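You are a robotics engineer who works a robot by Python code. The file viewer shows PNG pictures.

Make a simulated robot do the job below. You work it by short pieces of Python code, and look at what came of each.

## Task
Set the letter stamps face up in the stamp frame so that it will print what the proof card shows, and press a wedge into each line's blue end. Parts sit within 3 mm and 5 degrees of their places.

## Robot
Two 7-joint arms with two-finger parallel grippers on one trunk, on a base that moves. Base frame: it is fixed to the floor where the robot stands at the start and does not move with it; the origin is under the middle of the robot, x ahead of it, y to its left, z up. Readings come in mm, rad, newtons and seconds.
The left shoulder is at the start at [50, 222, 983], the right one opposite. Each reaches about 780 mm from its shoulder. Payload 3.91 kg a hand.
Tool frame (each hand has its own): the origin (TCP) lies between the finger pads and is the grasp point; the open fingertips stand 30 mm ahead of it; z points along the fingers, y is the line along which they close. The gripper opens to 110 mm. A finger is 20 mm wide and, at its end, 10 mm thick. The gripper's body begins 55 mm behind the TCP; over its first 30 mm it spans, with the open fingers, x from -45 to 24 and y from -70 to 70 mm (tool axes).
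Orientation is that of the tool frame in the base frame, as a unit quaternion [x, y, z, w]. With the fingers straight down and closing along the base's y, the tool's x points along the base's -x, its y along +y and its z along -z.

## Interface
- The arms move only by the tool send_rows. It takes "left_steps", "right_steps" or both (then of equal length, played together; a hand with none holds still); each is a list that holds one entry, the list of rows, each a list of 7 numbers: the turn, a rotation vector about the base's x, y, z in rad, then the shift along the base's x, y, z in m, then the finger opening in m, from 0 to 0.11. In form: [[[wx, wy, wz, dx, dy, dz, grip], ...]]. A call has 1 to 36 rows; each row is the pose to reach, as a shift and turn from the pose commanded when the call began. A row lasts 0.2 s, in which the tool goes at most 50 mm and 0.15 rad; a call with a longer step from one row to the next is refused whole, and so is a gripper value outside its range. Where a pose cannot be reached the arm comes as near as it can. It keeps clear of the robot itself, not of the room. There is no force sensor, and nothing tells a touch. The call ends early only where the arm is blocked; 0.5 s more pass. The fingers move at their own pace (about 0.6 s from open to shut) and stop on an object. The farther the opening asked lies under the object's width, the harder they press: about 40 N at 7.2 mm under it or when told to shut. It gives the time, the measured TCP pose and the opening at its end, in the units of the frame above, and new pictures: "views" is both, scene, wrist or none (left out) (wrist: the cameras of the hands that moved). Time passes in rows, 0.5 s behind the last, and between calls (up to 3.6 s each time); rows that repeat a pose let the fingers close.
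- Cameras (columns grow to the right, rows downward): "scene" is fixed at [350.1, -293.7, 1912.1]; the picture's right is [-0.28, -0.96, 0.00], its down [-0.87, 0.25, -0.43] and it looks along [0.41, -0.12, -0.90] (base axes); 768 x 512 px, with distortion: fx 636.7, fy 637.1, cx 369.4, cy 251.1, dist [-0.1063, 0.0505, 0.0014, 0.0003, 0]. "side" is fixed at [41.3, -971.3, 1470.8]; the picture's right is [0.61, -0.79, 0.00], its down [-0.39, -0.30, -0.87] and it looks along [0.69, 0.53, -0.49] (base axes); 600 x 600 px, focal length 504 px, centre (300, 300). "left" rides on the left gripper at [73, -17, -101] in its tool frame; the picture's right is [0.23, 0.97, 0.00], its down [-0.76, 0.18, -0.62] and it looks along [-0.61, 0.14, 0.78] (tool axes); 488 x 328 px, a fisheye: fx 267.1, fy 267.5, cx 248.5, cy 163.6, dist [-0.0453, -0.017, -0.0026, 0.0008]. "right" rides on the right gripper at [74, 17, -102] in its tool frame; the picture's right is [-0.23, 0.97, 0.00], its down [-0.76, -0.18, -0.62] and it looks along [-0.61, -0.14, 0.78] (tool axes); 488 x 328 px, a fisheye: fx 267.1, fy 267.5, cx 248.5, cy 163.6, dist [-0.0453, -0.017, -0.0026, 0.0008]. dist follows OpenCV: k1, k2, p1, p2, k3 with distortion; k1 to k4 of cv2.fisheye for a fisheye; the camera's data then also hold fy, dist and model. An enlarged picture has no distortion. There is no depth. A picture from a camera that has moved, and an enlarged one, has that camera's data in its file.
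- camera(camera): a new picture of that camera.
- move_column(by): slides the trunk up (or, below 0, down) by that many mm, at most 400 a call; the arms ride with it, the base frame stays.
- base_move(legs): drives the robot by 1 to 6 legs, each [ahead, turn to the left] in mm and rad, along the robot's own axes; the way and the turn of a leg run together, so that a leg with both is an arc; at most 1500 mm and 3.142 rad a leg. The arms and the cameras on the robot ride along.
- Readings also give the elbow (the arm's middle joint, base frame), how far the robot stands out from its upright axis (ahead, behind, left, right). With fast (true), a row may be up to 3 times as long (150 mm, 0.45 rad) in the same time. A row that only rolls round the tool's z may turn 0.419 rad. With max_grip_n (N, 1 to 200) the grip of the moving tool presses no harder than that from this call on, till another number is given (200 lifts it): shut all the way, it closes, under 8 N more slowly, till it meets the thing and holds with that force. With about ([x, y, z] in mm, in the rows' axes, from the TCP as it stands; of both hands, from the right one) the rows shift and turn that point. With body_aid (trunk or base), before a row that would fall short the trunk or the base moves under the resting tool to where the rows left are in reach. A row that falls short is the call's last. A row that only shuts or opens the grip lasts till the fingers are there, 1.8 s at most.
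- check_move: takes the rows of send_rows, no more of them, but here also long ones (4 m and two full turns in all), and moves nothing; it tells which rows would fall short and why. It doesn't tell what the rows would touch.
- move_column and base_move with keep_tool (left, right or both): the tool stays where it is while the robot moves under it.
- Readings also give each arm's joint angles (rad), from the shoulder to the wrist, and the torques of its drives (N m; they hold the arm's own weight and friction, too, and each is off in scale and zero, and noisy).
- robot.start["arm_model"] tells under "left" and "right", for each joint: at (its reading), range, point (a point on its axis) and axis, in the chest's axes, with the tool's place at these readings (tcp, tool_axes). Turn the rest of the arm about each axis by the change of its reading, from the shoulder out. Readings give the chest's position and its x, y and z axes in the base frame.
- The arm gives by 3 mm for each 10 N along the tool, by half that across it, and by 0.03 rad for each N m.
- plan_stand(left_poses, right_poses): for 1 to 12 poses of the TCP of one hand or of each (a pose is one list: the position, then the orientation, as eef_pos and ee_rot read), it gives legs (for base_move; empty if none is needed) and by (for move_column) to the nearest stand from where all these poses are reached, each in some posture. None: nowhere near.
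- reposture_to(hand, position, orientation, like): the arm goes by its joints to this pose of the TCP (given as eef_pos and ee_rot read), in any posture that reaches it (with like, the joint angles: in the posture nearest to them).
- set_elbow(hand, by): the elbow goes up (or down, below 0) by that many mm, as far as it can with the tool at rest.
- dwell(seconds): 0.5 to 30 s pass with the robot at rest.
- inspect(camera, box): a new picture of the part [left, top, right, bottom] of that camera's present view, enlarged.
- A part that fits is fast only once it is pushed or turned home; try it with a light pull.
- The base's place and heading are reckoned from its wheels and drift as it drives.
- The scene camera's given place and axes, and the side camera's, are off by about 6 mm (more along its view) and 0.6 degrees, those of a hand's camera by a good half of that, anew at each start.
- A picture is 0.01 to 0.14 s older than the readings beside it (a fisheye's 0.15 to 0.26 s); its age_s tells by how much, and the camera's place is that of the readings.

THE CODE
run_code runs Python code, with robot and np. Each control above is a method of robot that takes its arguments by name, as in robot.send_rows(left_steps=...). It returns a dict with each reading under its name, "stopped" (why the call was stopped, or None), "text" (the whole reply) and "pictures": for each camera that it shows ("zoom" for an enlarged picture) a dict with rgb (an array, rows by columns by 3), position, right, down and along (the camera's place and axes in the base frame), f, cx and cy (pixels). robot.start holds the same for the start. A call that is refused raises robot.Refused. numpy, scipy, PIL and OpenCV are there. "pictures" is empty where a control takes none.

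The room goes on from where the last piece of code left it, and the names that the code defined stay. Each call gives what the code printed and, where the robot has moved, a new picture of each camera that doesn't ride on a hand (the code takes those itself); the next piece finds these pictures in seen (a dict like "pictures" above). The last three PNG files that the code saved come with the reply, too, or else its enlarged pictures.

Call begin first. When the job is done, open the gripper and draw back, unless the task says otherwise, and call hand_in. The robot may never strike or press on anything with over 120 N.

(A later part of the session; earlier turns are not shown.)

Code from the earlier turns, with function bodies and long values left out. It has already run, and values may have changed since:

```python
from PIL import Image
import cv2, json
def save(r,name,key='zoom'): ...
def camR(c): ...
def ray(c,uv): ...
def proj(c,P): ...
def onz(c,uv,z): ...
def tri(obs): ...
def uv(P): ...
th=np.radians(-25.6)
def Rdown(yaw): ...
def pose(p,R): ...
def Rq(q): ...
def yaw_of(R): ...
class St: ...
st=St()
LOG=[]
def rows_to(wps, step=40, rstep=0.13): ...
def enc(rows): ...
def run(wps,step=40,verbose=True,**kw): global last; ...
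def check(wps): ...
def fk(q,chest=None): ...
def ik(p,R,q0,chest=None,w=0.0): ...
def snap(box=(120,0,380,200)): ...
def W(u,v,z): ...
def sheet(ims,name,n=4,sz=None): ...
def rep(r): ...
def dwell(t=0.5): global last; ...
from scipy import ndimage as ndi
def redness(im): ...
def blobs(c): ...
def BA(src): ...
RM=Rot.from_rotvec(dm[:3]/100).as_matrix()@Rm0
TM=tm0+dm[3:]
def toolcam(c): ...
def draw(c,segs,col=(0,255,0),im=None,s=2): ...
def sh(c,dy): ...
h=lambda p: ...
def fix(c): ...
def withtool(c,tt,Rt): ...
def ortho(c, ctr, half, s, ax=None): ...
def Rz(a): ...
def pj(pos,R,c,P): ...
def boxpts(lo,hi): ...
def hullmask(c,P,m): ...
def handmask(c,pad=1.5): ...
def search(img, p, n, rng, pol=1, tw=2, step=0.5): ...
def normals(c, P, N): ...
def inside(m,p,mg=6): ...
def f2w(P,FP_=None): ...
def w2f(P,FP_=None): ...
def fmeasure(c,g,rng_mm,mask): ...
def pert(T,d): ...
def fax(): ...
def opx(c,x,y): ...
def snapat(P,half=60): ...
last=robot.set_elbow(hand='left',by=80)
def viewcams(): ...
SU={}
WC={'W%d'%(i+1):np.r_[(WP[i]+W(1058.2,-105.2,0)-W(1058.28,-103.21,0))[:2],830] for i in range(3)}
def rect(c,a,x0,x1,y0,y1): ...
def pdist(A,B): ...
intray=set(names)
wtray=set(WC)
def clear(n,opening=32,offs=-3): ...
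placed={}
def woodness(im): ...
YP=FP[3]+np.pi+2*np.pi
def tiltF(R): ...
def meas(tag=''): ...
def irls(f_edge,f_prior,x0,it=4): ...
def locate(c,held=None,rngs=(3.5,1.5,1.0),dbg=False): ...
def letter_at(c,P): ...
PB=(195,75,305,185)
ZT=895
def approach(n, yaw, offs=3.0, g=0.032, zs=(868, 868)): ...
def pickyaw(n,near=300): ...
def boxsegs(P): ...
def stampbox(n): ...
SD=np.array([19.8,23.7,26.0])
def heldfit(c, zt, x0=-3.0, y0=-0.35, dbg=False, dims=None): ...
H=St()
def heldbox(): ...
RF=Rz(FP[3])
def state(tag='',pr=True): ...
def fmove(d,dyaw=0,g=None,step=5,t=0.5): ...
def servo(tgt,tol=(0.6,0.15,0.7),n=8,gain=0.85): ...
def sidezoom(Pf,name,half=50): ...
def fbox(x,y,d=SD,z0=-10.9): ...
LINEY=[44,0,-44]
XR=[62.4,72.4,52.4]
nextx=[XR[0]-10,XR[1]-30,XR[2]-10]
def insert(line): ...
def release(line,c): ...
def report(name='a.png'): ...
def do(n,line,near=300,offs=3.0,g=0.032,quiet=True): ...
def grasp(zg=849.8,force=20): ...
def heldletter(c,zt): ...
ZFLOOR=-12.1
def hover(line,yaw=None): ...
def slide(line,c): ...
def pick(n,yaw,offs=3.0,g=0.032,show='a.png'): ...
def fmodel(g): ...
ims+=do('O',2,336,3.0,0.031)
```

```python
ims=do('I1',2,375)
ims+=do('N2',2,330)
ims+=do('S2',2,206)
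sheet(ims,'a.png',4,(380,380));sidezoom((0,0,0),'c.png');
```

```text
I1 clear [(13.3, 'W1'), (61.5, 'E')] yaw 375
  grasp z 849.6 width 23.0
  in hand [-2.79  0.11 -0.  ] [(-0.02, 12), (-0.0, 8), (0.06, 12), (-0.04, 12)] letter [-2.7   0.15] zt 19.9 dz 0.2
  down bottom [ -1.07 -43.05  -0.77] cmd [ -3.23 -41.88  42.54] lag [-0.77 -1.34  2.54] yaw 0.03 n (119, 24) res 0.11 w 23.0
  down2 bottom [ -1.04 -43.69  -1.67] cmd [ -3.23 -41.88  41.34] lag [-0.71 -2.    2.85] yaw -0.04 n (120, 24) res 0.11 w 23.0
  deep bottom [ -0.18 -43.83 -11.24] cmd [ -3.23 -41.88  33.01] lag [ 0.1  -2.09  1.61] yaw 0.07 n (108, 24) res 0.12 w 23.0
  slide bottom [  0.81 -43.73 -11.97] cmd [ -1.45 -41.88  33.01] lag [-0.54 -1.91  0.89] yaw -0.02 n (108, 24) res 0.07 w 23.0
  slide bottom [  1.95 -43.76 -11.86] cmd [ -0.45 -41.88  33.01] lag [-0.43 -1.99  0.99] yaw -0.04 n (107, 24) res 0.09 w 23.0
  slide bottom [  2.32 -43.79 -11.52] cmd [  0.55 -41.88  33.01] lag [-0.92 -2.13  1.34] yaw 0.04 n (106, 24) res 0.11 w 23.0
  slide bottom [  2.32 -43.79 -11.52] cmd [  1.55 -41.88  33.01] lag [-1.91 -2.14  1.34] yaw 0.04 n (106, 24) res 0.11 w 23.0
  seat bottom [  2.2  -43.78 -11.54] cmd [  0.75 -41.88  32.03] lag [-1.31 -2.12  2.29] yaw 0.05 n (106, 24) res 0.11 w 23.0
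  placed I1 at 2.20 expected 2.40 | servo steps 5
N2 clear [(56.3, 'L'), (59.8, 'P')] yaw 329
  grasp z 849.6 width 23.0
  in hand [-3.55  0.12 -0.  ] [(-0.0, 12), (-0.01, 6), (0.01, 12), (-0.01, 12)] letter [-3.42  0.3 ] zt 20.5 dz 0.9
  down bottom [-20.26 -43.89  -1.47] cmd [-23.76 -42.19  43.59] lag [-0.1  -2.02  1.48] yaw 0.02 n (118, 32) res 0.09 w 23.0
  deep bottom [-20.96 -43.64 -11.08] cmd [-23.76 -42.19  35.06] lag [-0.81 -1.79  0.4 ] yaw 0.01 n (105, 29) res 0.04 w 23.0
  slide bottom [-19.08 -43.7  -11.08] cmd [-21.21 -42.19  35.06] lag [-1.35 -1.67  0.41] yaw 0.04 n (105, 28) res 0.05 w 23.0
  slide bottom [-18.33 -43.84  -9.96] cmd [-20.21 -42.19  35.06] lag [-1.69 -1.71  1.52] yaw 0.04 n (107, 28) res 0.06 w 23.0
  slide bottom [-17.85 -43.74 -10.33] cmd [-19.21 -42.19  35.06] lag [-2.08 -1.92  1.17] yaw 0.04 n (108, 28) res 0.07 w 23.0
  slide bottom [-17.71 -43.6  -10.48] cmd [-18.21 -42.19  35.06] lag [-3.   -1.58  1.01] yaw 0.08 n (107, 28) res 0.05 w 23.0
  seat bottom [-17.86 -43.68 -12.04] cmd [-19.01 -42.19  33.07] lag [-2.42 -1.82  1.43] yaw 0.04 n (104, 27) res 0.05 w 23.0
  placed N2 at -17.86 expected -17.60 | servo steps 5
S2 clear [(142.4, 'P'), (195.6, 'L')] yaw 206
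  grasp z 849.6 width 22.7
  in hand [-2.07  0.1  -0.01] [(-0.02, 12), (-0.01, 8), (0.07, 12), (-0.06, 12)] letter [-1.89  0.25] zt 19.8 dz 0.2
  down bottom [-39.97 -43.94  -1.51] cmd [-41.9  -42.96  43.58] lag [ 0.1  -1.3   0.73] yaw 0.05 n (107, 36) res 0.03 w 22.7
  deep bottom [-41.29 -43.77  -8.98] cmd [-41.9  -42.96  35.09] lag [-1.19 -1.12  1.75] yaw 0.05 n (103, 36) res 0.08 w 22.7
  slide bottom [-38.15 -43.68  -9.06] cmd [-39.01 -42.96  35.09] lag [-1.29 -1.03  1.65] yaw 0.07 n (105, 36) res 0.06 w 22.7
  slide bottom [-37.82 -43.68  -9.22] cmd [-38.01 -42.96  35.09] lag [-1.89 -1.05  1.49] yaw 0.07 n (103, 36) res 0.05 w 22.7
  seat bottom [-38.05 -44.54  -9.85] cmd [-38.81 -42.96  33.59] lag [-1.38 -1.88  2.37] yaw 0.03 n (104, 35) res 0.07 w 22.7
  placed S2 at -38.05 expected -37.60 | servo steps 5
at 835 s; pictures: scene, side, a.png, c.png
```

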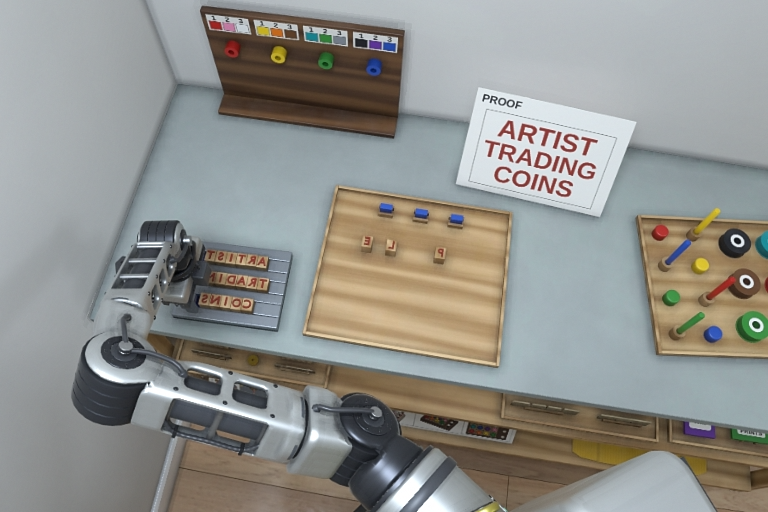

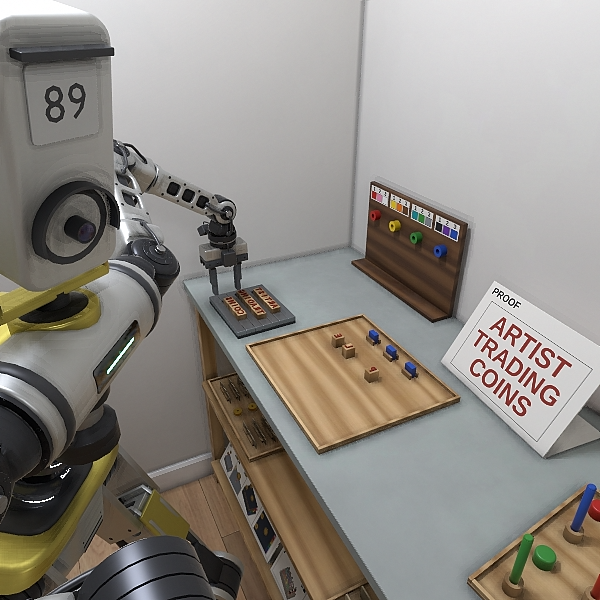

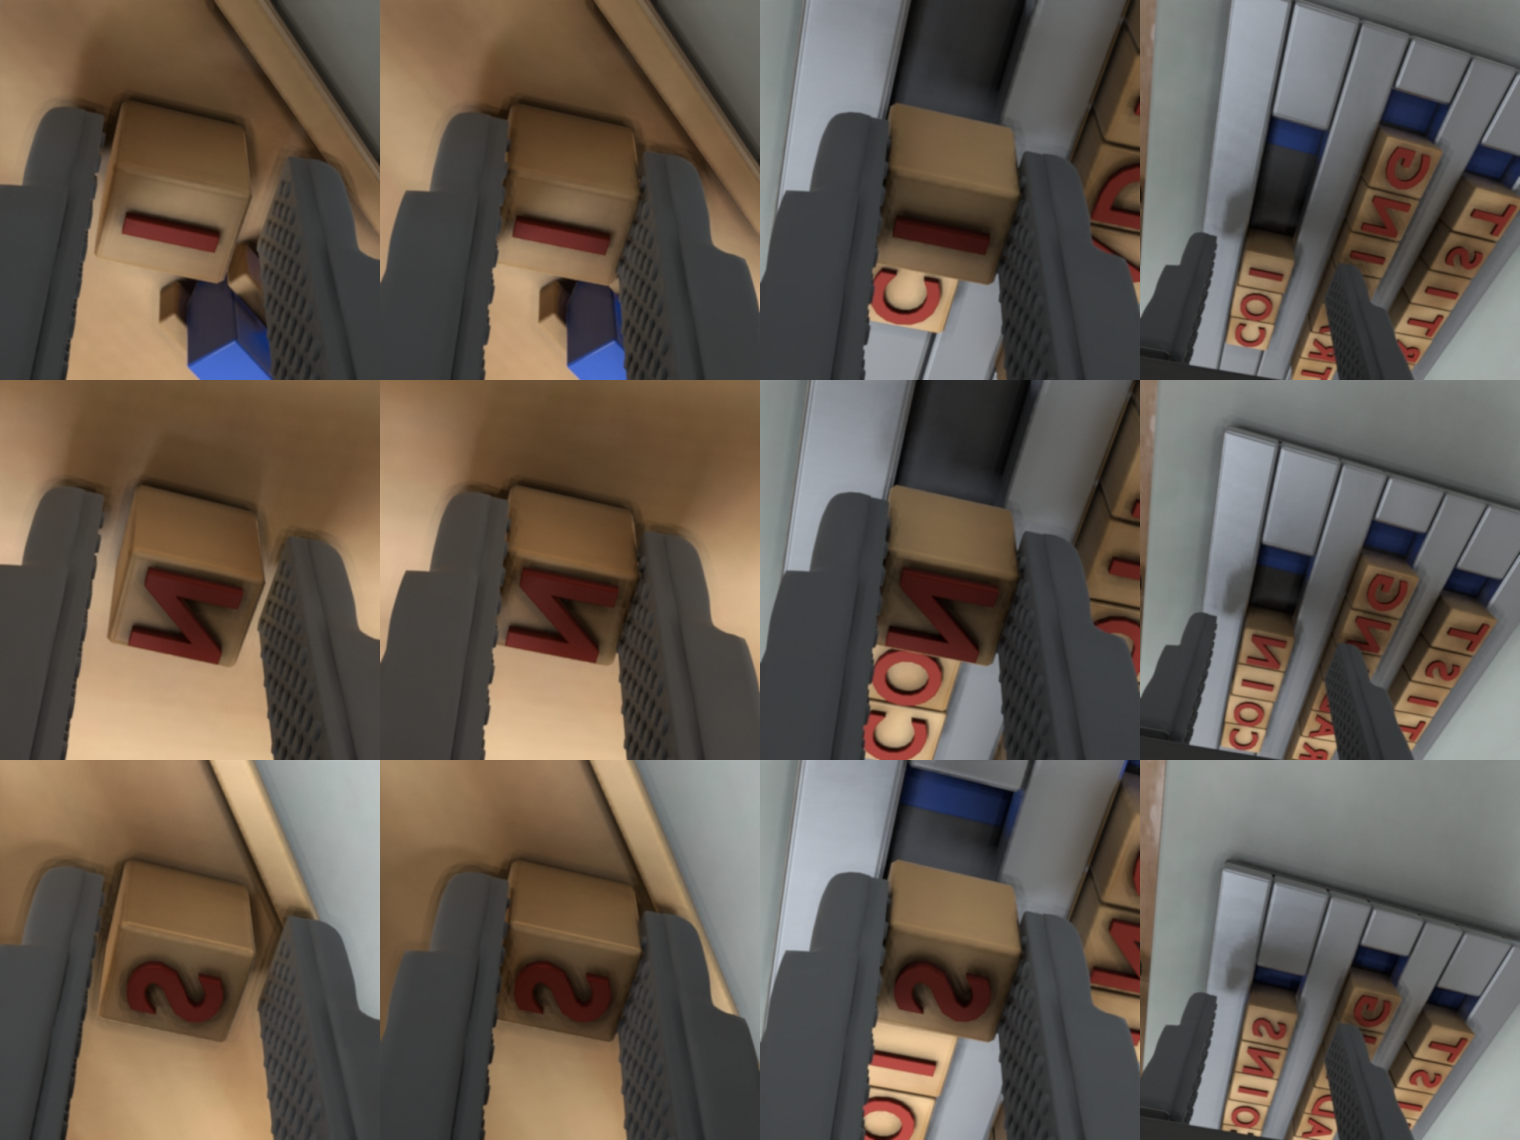

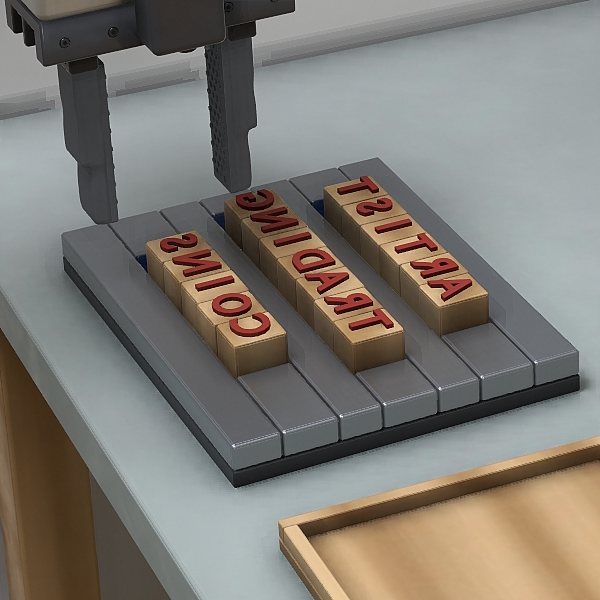

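```python
order=[['A1','R2','T1','I2','S1','T2'],['T3','R1','A2','D','I3','N1','G'],['C','O','I1','N2','S2']]
def survey():
    cs=[]
    for x,y,z,yw in [(-20,-15,95,YP),(40,-15,95,YP),(20,15,95,YP-np.pi),(-35,15,95,YP-np.pi)]:
        up=st.p.copy();up[2]=max(up[2],ZT)
        run([(up,st.yaw,st.g,15),(f2w((x,y,z)),yw,0.11)],verbose=False);dwell(0.8);cs.append(locate(snap((140,0,360,200)),dbg=True))
        print(cs[-1]['n'],cs[-1]['res'],cs[-1]['d'])
    return cs
def letterpos(cs):
    out={}
    for k,row in enumerate(order):
        for i,n in enumerate(row):
            P=f2w((XR[k]-10.4-20*i,LINEY[k],15.3));ob=[]
            for c in cs:
                corners=proj(c,f2w(boxpts((-10,-12,0),(10,12,0))+w2f(P)))
                if not inside(cv2.dilate(handmask(c),np.ones((3,3))),corners,2).all(): continue
                im=ortho(c,P,(9.8,11.5),8,fax());s=redness(im);m=s>0.14;d=ndi.binary_dilation(m,iterations=4)
                w=np.clip((s-0.04)/(np.percentile(s[m],70)-0.04),0,1)*d;cy,cx=ndi.center_of_mass(w)
                ob.append((c,proj(c,P+RF@[(cx+0.5)/8-9.8,11.5-(cy+0.5)/8,0])[0]))
            if len(ob)>=2:
                Q,e=tri(ob);out[n]=w2f(Q);print(n,len(ob),w2f(Q)-[XR[k]-10.4-20*i,LINEY[k],0],'%.2f'%e.max())
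            else: print(n,'seen',len(ob))
    return out
cs1=survey();lp1=letterpos(cs1)
Image.fromarray(ortho(cs1[1],f2w((0,0,14)),(105,80),6,fax())).save('a.png')
Image.fromarray(ortho(cs1[0],f2w((-45,0,0)),(60,80),7,fax())).save('b.png')
```

```text
(147, 36) 0.0552340009332286 [-0.    0.01  0.09  0.4   0.52 -0.42]
(48, 0) 0.051079246227209385 [ 0.    0.    0.05  0.38 -0.16 -0.16]
(112, 0) 0.04663217958509234 [-0.03 -0.    0.02  0.1  -0.04 -0.5 ]
(104, 36) 0.04127903142795906 [-0.01  0.01 -0.05 -0.1  -0.79 -0.32]
A1 3 [-0.46 -1.22 16.64] 0.26
R2 4 [ 1.48  0.65 16.47] 0.27
T1 4 [-0.29  2.54 16.38] 0.34
I2 4 [-0.3  -0.13 16.16] 0.38
S1 3 [-0.37  0.05 16.2 ] 0.36
T2 3 [-0.66  2.69 16.3 ] 0.40
T3 3 [-0.54  2.09 16.45] 0.34
R1 4 [ 1.54  0.11 16.54] 0.26
A2 4 [-0.23 -0.57 16.43] 0.34
D 4 [ 0.8  -0.09 16.54] 0.30
I3 4 [-0.17  0.28 16.27] 0.36
N1 4 [-0.09  0.32 16.49] 0.51
G 3 [-0.54 -0.05 16.39] 0.43
C 3 [-0.12  0.21 16.91] 0.29
O 4 [-0.35 -0.06 16.74] 0.35
I1 4 [-0.38  0.43 16.4 ] 0.36
N2 4 [-0.34  0.31 16.51] 0.47
S2 3 [-0.48  0.14 16.37] 0.34
at 847 s; pictures: scene, side, a.png, b.png
```

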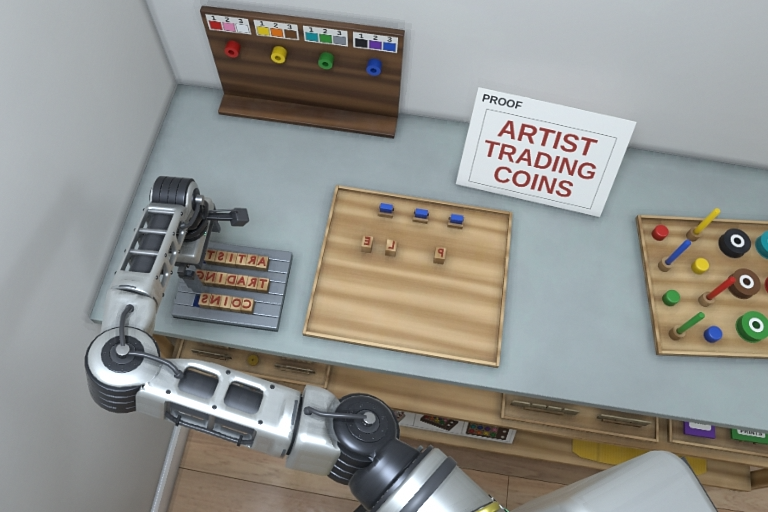

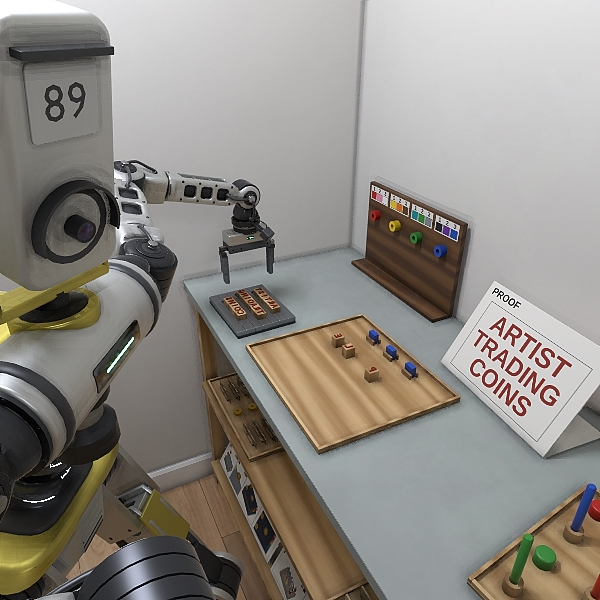

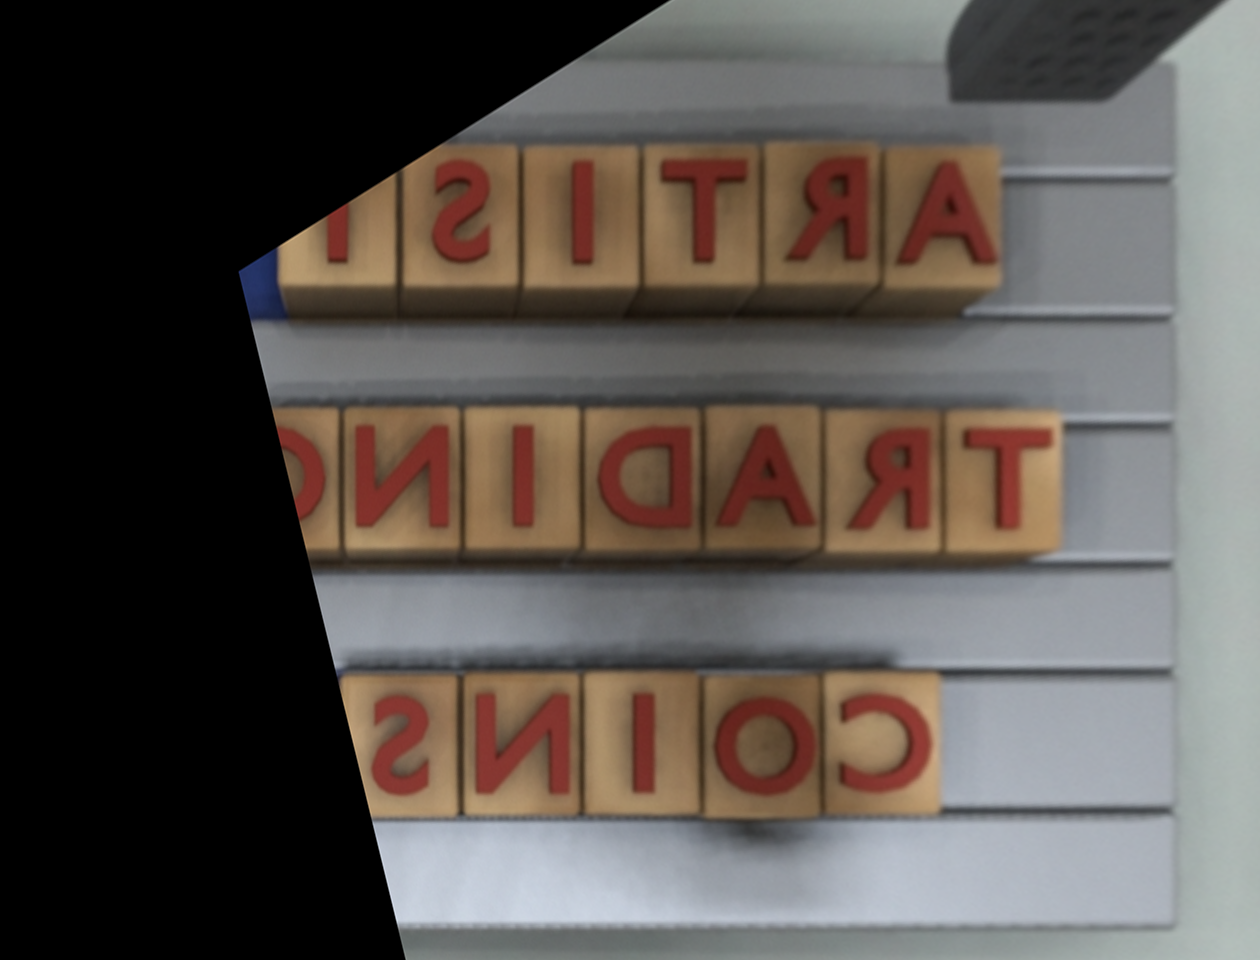

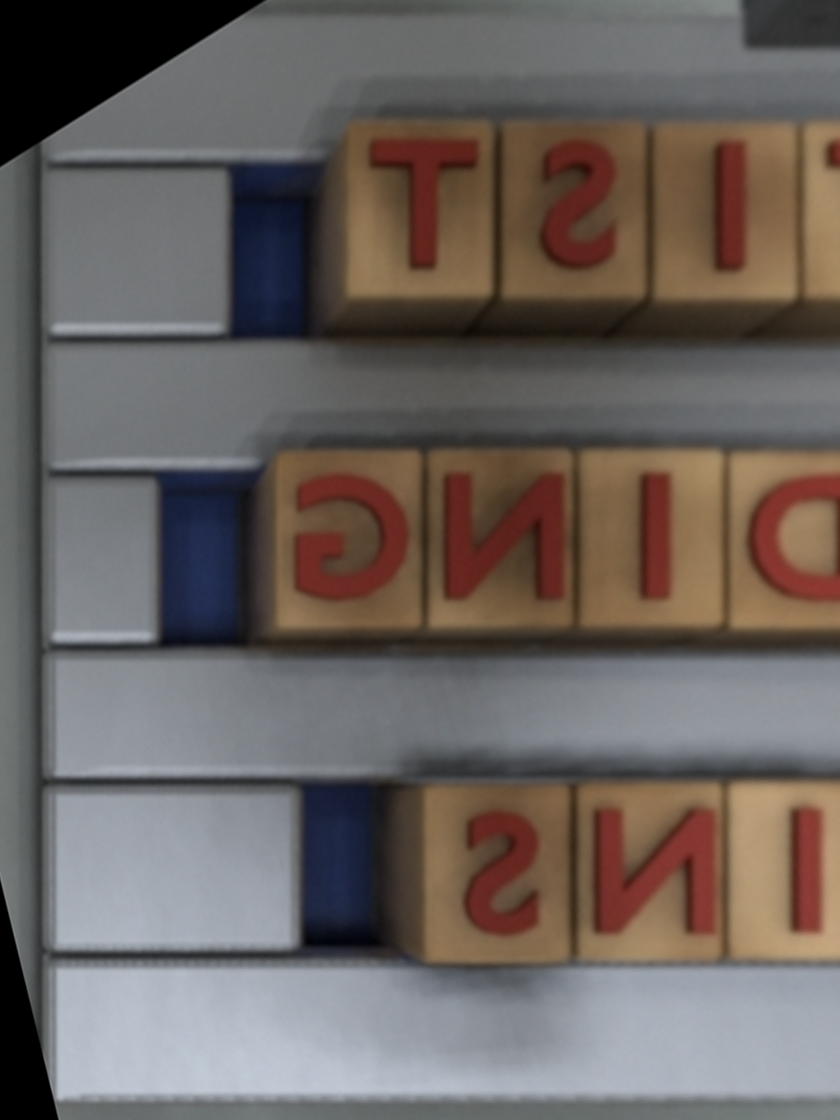

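```python
for k,row in enumerate(order):
    for i,n in enumerate(row): placed[n]=(XR[k]-10.7-20*i,LINEY[k])
WD=np.array([12.0,23.7,26.0])
def blueness(im): return np.clip(-woodness(im),-0.1,0.45)
def wedgebox(n): return boxpts((-6,-11.85,-19.5),(6,11.85,0))@Rz(th).T+WC[n]
def wedgefit(c,x0,y0,zt,fitz=False):
    # wedge in the tool frame, from its blue silhouette
    t=toolcam(c);wd=cv2.GaussianBlur(blueness(c['rgb']),(0,0),0.7);rb=0.3
    a,b=WD[0]/2-rb,WD[1]/2-rb;P=[];T=[];K=[]
    for s in np.linspace(-0.8,0.8,12):
        P+=[(a,b*s,19.5),(-a,b*(0.1+0.8*s),rb),(a,b,7+7*s),(a*s,b,rb)];T+=[(0,1,0),(0,1,0),(0,0,1),(1,0,0)];K+=[0,1,2,3]
    P,T,K=np.array(P,float),np.array(T,float),np.array(K)
    def pts(x): return P@(Rz(x[3])@cv2.Rodrigues(np.array([0,x[4],0.]))[0]).T+x[:3]
    x=np.array([x0,y0,zt,0,0.]);use=np.ones(len(P),bool) if fitz else K>0
    sig=np.array([5,0.02,3,0.01,0.01]) if fitz else np.array([5,3,0.02,0.05,0.001]);x00=x.copy()
    for rng in (4,1.5):
        Q=pts(x);p=proj(t,Q);tg=proj(t,Q+T*0.5)-p;tg/=np.linalg.norm(tg,axis=1)[:,None];n=np.c_[-tg[:,1],tg[:,0]]
        n*=np.sign(((p-proj(t,x[:3]+[0,0,10]))*n).sum(1))[:,None];sc=c['f']/((Q-TM)@RM[:,2])
        o,s=search(wd,p+n*(rb*sc)[:,None],n,int(rng*sc.mean()),-1*np.ones(len(p)));q=p+n*(rb*sc+o)[:,None];ok=(s>0.015)&use
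        fe=lambda x:((((q-proj(t,pts(x)))*n).sum(1)/sc-rb)/0.15)[ok]
        x=irls(fe,lambda x:(x-x00)/sig,x)
    r=((q-proj(t,pts(x)))*n).sum(1)/sc-rb
    return x,[(round(float(np.median(r[ok&(K==k)])),2) if (ok&(K==k)).any() else None,int((ok&(K==k)).sum())) for k in range(4)]
def wapproach(n,offs=6.0,g=0.034):
    yaw=th+2*np.pi;tgt=WC[n]+offs*Rdown(yaw)[:,0];up=st.p.copy();up[2]=max(up[2],ZT)
    run([(up,st.yaw,st.g,20),(np.r_[tgt[:2],ZT],yaw,g),(np.r_[tgt[:2],872],yaw,g,10)],verbose=False);dwell(0.6)
    for it in range(5):
        c=fix(snap(PB));tt,Rt=c['T'];w0=(WC[n]-tt)@Rt;x,q=wedgefit(c,*w0);P=tt+Rt@x[:3]
        e=np.r_[(P+offs*Rdown(yaw)[:,0]-tt)[:2],868-tt[2]];print(' ',n,x,q,'moved',P-WC[n],'err',e)
        assert np.linalg.norm(P-WC[n])<4
        if np.abs(e[:2]).max()<0.6 and abs(e[2])<1.2: break
        run([(st.p+e*[0.9,0.9,1],yaw,g,10)],verbose=False);dwell(0.5)
    c['wx']=x;return c
c=wapproach('W1');x=c['wx']
Image.fromarray(draw(toolcam(c),boxsegs(boxpts((-6,-11.85,0),(6,11.85,19.5))@Rz(x[3]).T+x[:3]))).save('a.png')
```

```text
W1 [-4.97  1.15 43.75 -0.01 -0.  ] [(None, 0), (-0.03, 12), (-0.19, 12), (0.09, 12)] moved [-0.35  0.46 -0.  ] err [ 0.55 -1.46 -5.76]
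  W1 [-5.18 -0.28 37.97 -0.02 -0.  ] [(None, 0), (-0.04, 12), (-0.19, 12), (0.09, 12)] moved [0.51 0.38 0.  ] err [ 0.94 -0.1   0.02]
  W1 [-6.14 -0.24 37.05 -0.02 -0.  ] [(None, 0), (-0.04, 12), (-0.12, 12), (0.15, 12)] moved [-0.62 -0.14 -0.  ] err [0.07 0.33 0.95]
at 853 s; pictures: scene, side, a.png
```

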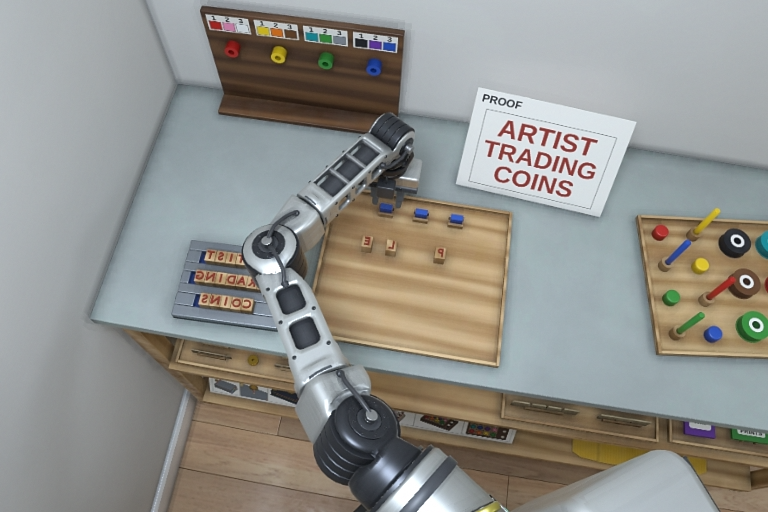

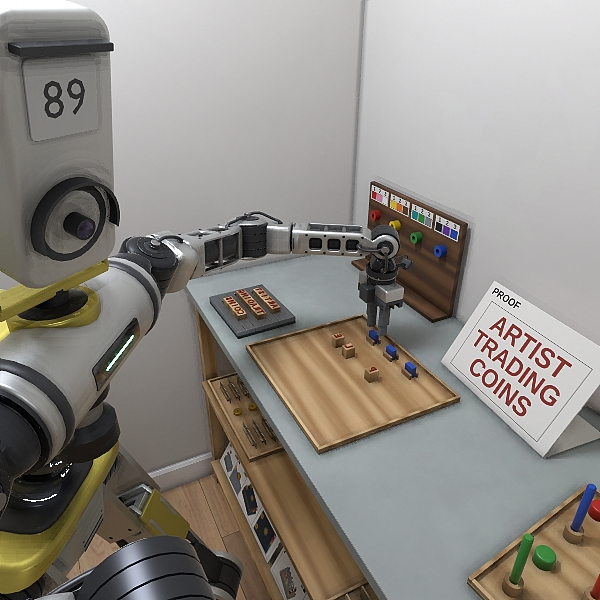

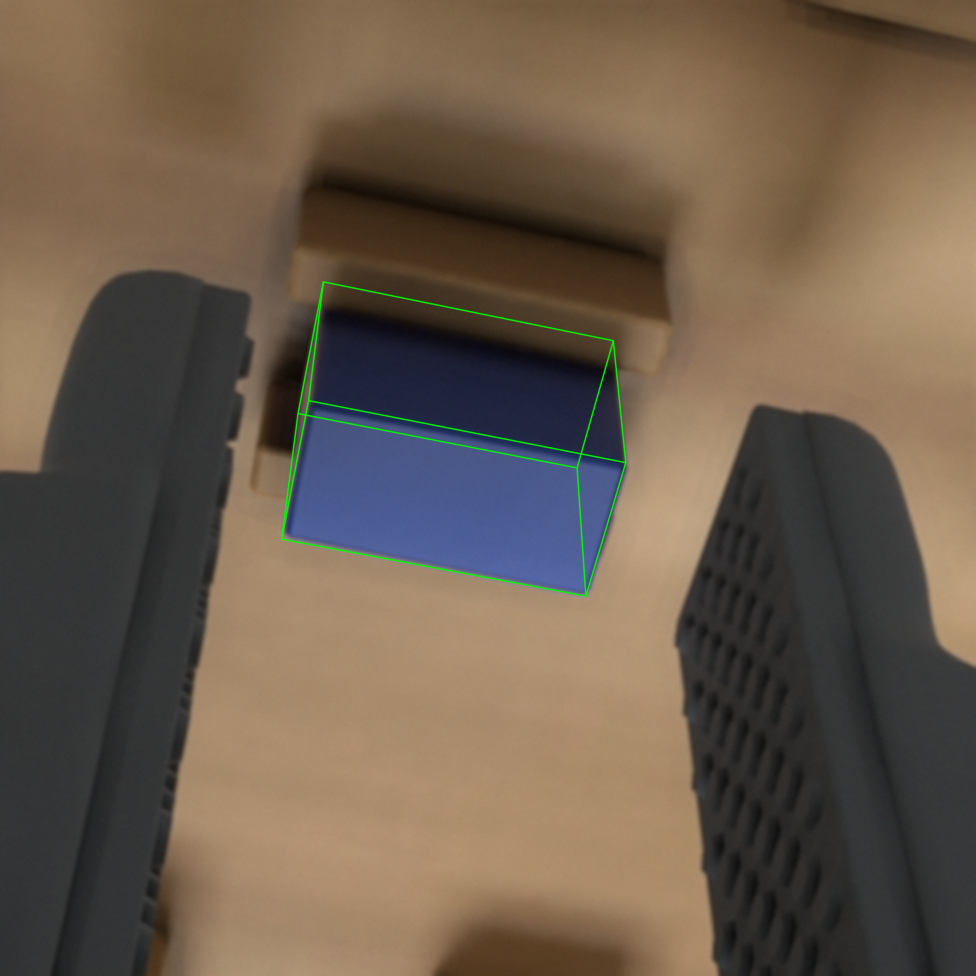

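```python
def wpick(n):
    c0,c1=grasp();H.name=n;H.zt=c1['T'][0][2]-830;H.x=-6;H.y=0.15;H.dims=WD;H.pics=[c0,c1]
    assert 21<last['left_width']<24
    run([(st.p+[0,0,16],st.yaw,0,4),(np.r_[st.p[:2],ZT+5],st.yaw,0,15)],verbose=False);wtray.discard(n)
def whover(line):
    run([(f2w((-100,LINEY[line]*0.5,ZT+5-817)),YP,0,30)],verbose=False);dwell(0.6)
    hc=snap(PB);H.pics.append(hc);x,q=wedgefit(hc,H.x,0.1,H.zt,True);print('  in hand',x,q,'zt',H.zt);return hc,x
wpick('W1');hc,x=whover(1)
Image.fromarray(draw(toolcam(hc),boxsegs(boxpts((-6,-11.85,0),(6,11.85,19.5))@Rz(x[3]).T+x[:3]))).save('a.png')
sidezoom((-90,0,40),'c.png');
```

```text
grasp z 850.1 width 23.1
  in hand [-7.79  0.1  20.71 -0.   -0.  ] [(0.02, 2), (-0.02, 12), (-0.08, 12), (0.08, 12)] zt 20.129843875650522
at 862 s; pictures: scene, side, a.png, c.png
```

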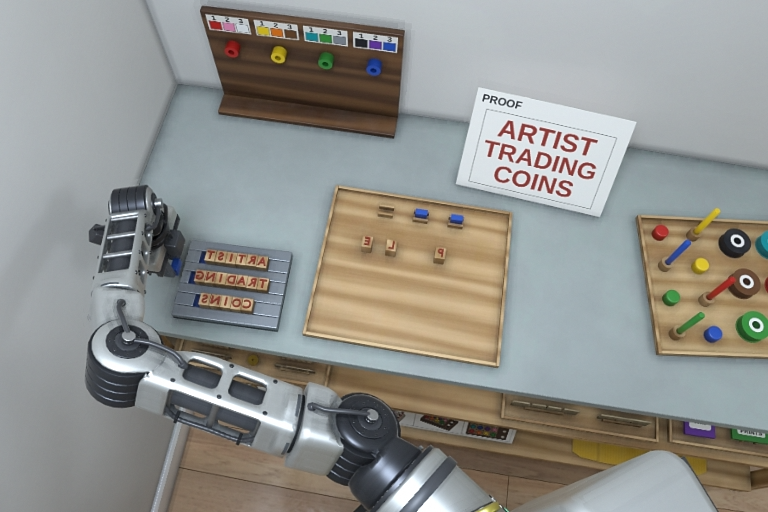

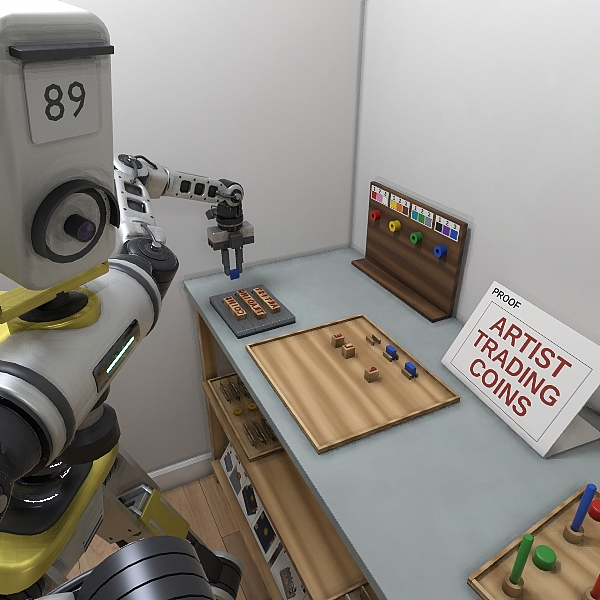

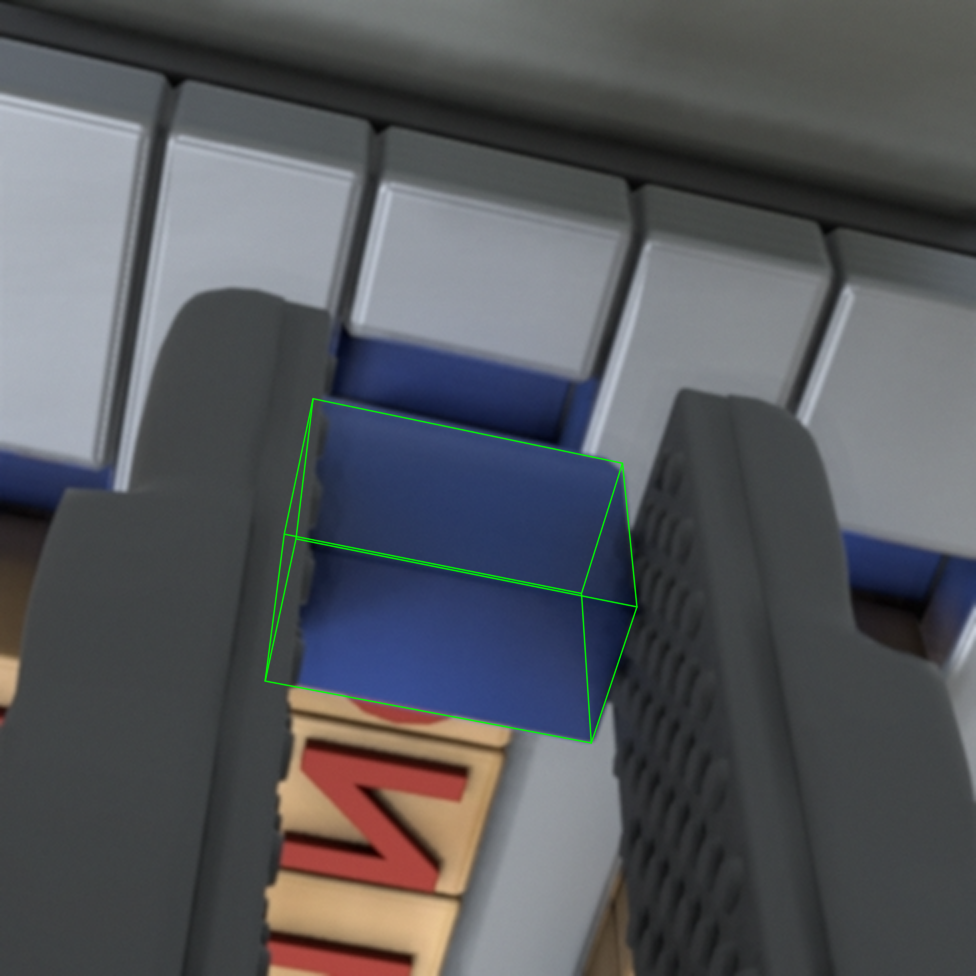

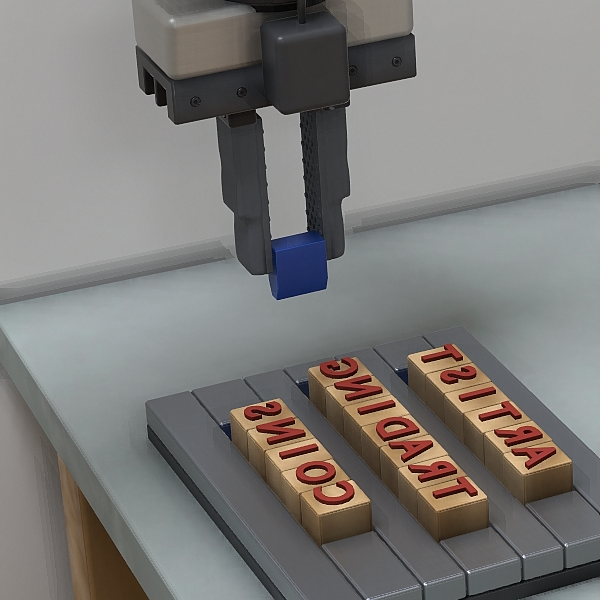

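```python
H.x,H.zt=x[0],x[2];H.y=0.15
WX=[-65.2,-75.2,-55.2]
BOX=(140,20,360,200)
def wentry(line):
    x,y=WX[line],LINEY[line]
    run([(f2w((x+H.x,y,ZT+5-817)),YP,0),(f2w((x+H.x,y,H.zt+26+23)),YP,0,10)],verbose=False);dwell(0.5)
    c,ok=servo((x,y,20),tol=(0.6,0.7,2),n=6)
    fmove((0,0,11-c['b'][2]),step=4);c,ok=servo((x,y,11),tol=(0.5,0.6,2),n=6)
    fmove((0,0,3.5-c['b'][2]),step=3);c,ok=servo((x,y,3),tol=(0.6,0.3,1.2),n=10)
    return c
c=wentry(1)
for i in range(2):
    fmove((0,0,-2.7),step=3);c=state('down');print(last['left_joint torques'])
Image.fromarray(c['dbg']).save('a.png');hc=snap(PB);print(wedgefit(hc,H.x,0.1,H.zt,True))
Image.fromarray(cv2.resize(hc['rgb'],None,fx=2,fy=2,interpolation=cv2.INTER_CUBIC)).save('b.png');sidezoom((-60,0,10),'c.png');
```

```text
bottom [-75.52  -1.19  24.3 ] cmd [-82.99  -0.    69.71] lag [-0.26 -1.43  1.31] yaw -0.14 n (100, 33) res 0.11 w 23.1
   bottom [-74.89  -0.39  19.34] cmd [-82.99   1.01  65.41] lag [ 0.35 -1.63  0.64] yaw -0.14 n (98, 32) res 0.14 w 23.1
   bottom [-75.28  -0.08  11.54] cmd [-82.99   1.01  57.07] lag [-0.03 -1.37  1.18] yaw -0.09 n (92, 29) res 0.13 w 23.1
   bottom [-74.3    0.39   2.16] cmd [-82.99   1.01  49.03] lag [ 0.97 -0.9  -0.16] yaw -0.14 n (76, 20) res 0.08 w 23.1
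   bottom [-75.3    0.2    2.18] cmd [-83.76   0.68  49.75] lag [ 0.7  -0.75 -0.86] yaw -0.11 n (67, 15) res 0.05 w 23.1
  down bottom [-75.17   0.19  -0.09] cmd [-83.76   0.68  47.05] lag [ 0.84 -0.7  -0.42] yaw -0.13 n (65, 15) res 0.08 w 23.1
[-2.85, 7.03, 4.96, -2.8, 0.13, 0.01, 0.04]
  down bottom [-76.19  -0.4   -1.81] cmd [-83.76   0.68  44.35] lag [-0.2  -1.38  0.55] yaw -0.12 n (59, 14) res 0.17 w 23.1
[-3.27, 6.76, 4.75, -2.34, 0.05, 0.04, 0.06]
(array([-7.84,  0.1 , 20.64, -0.  , -0.  ]), [(0.63, 4), (-0.02, 12), (-0.07, 12), (0.08, 12)])
at 871 s; pictures: scene, side, a.png, b.png, c.png
```

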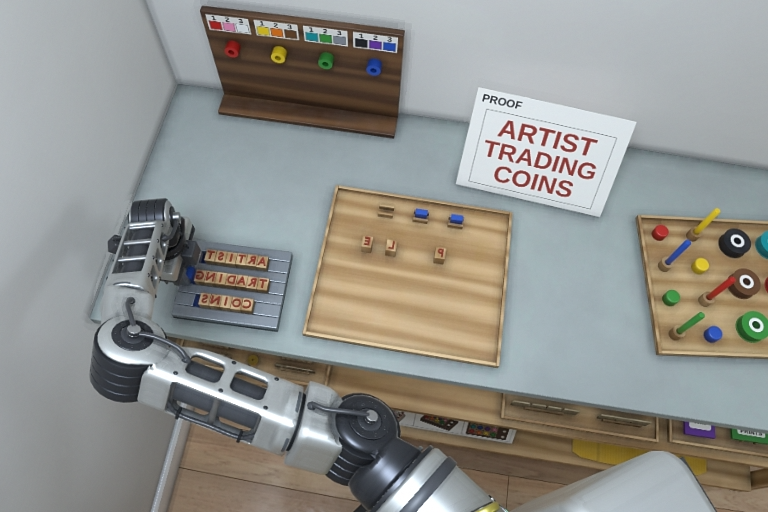

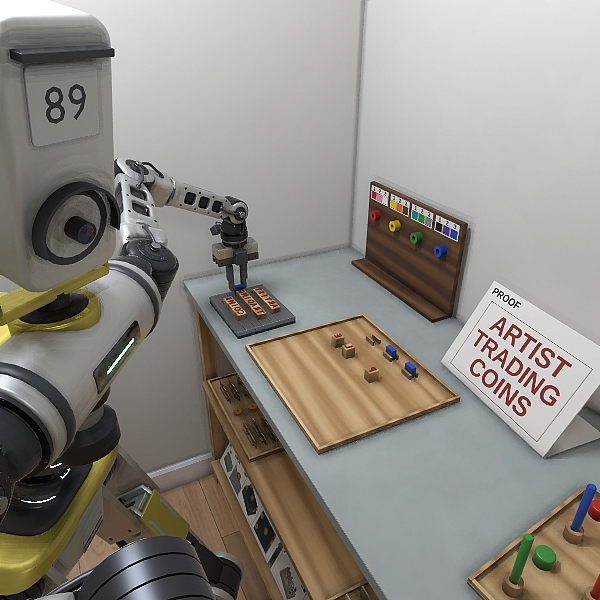

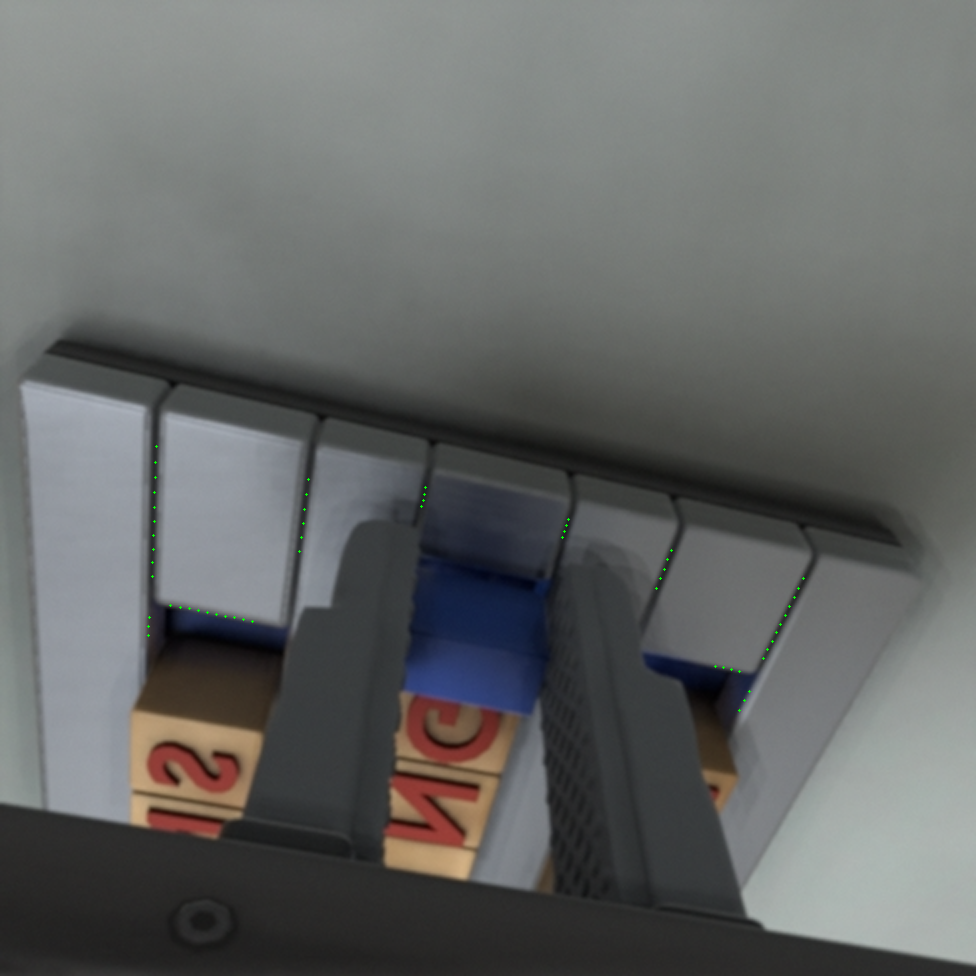

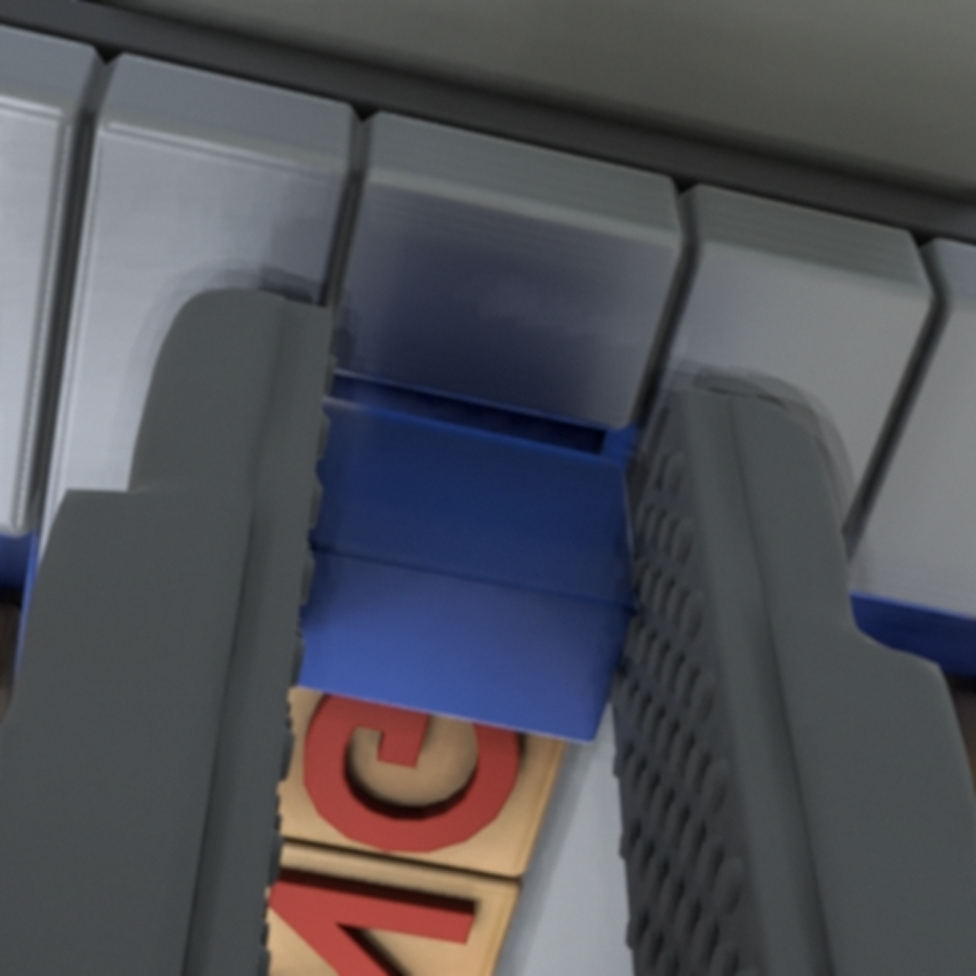

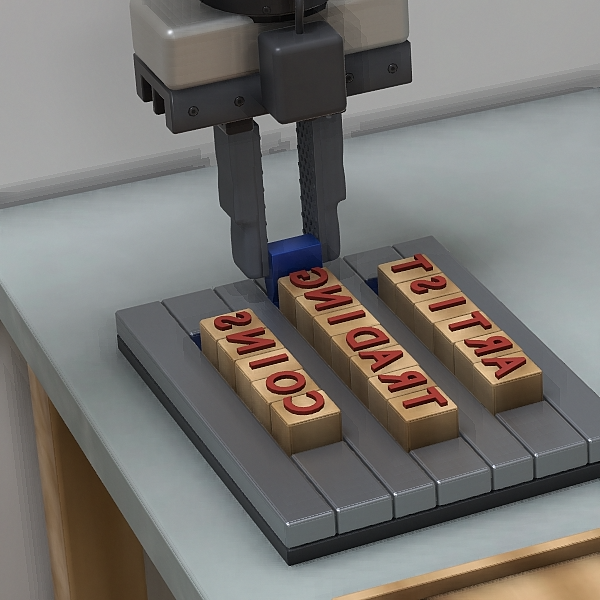

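```python
def lagz(c): return c['F'][0][2]-w2f(st.p)[2]
for i in range(8):
    dx=np.clip((WX[1]-c['b'][0])*0.5,-0.5,0.5)
    fmove((dx,0,-2.0),step=2);c=state('down');hc=snap(PB);print('     ',last['left_joint torques'],wedgefit(hc,H.x,0.1,H.zt,True)[0])
    if lagz(c)>3.5: break
Image.fromarray(cv2.resize(hc['rgb'],None,fx=2,fy=2,interpolation=cv2.INTER_CUBIC)).save('b.png');sidezoom((-60,0,10),'c.png');
```

```text
down bottom [-75.97  -0.32  -3.79] cmd [-83.27   0.68  42.35] lag [-0.46 -1.23  0.58] yaw -0.13 n (58, 14) res 0.07 w 23.1
      [-2.91, 6.7, 5.13, -2.81, 0.1, -0.06, 0.08] [-7.94  0.1  20.55 -0.01 -0.01]
  down bottom [-75.9   -0.23  -6.24] cmd [-82.88   0.68  40.35] lag [-0.76 -1.2   0.12] yaw -0.16 n (56, 14) res 0.10 w 23.1
      [-2.97, 7.03, 5.0, -3.05, 0.04, -0.06, 0.04] [-7.84  0.1  20.54 -0.01  0.01]
  down bottom [-75.3   -0.26  -9.14] cmd [-82.53   0.68  38.35] lag [-0.49 -1.18 -0.77] yaw -0.12 n (55, 14) res 0.05 w 23.1
      [-2.87, 6.92, 4.93, -2.7, 0.04, -0.05, 0.08] [-7.83  0.1  20.62 -0.    0.01]
  down bottom [-75.39   0.11 -10.5 ] cmd [-82.48   0.68  36.35] lag [-0.61 -0.8  -0.13] yaw -0.16 n (55, 15) res 0.09 w 23.1
      [-2.61, 7.32, 4.95, -2.7, 0.03, -0.04, 0.05] [-7.88  0.11 20.33 -0.   -0.03]
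  down bottom [-75.24  -0.03 -12.14] cmd [-82.39   0.68  34.35] lag [-0.59 -0.99  0.22] yaw -0.09 n (54, 15) res 0.03 w 23.1
      [-2.41, 6.85, 5.15, -2.86, 0.07, -0.07, 0.03] [-7.98  0.1  20.22 -0.   -0.02]
  down bottom [-75.16   0.06 -12.67] cmd [-82.37   0.68  32.35] lag [-0.54 -0.79  1.7 ] yaw -0.09 n (53, 15) res 0.04 w 23.1
      [-2.53, 5.87, 3.84, -2.14, 0.15, -0.09, 0.12] [-8.    0.1  20.17 -0.   -0.01]
  down bottom [-75.16   0.06 -12.67] cmd [-82.39   0.68  30.35] lag [-0.49 -0.83  3.7 ] yaw -0.07 n (53, 15) res 0.05 w 23.1
      [-2.71, 5.06, 3.09, -2.22, 0.13, -0.21, 0.09] [-7.99  0.1  20.16 -0.   -0.01]
at 879 s; pictures: scene, side, b.png, c.png
```

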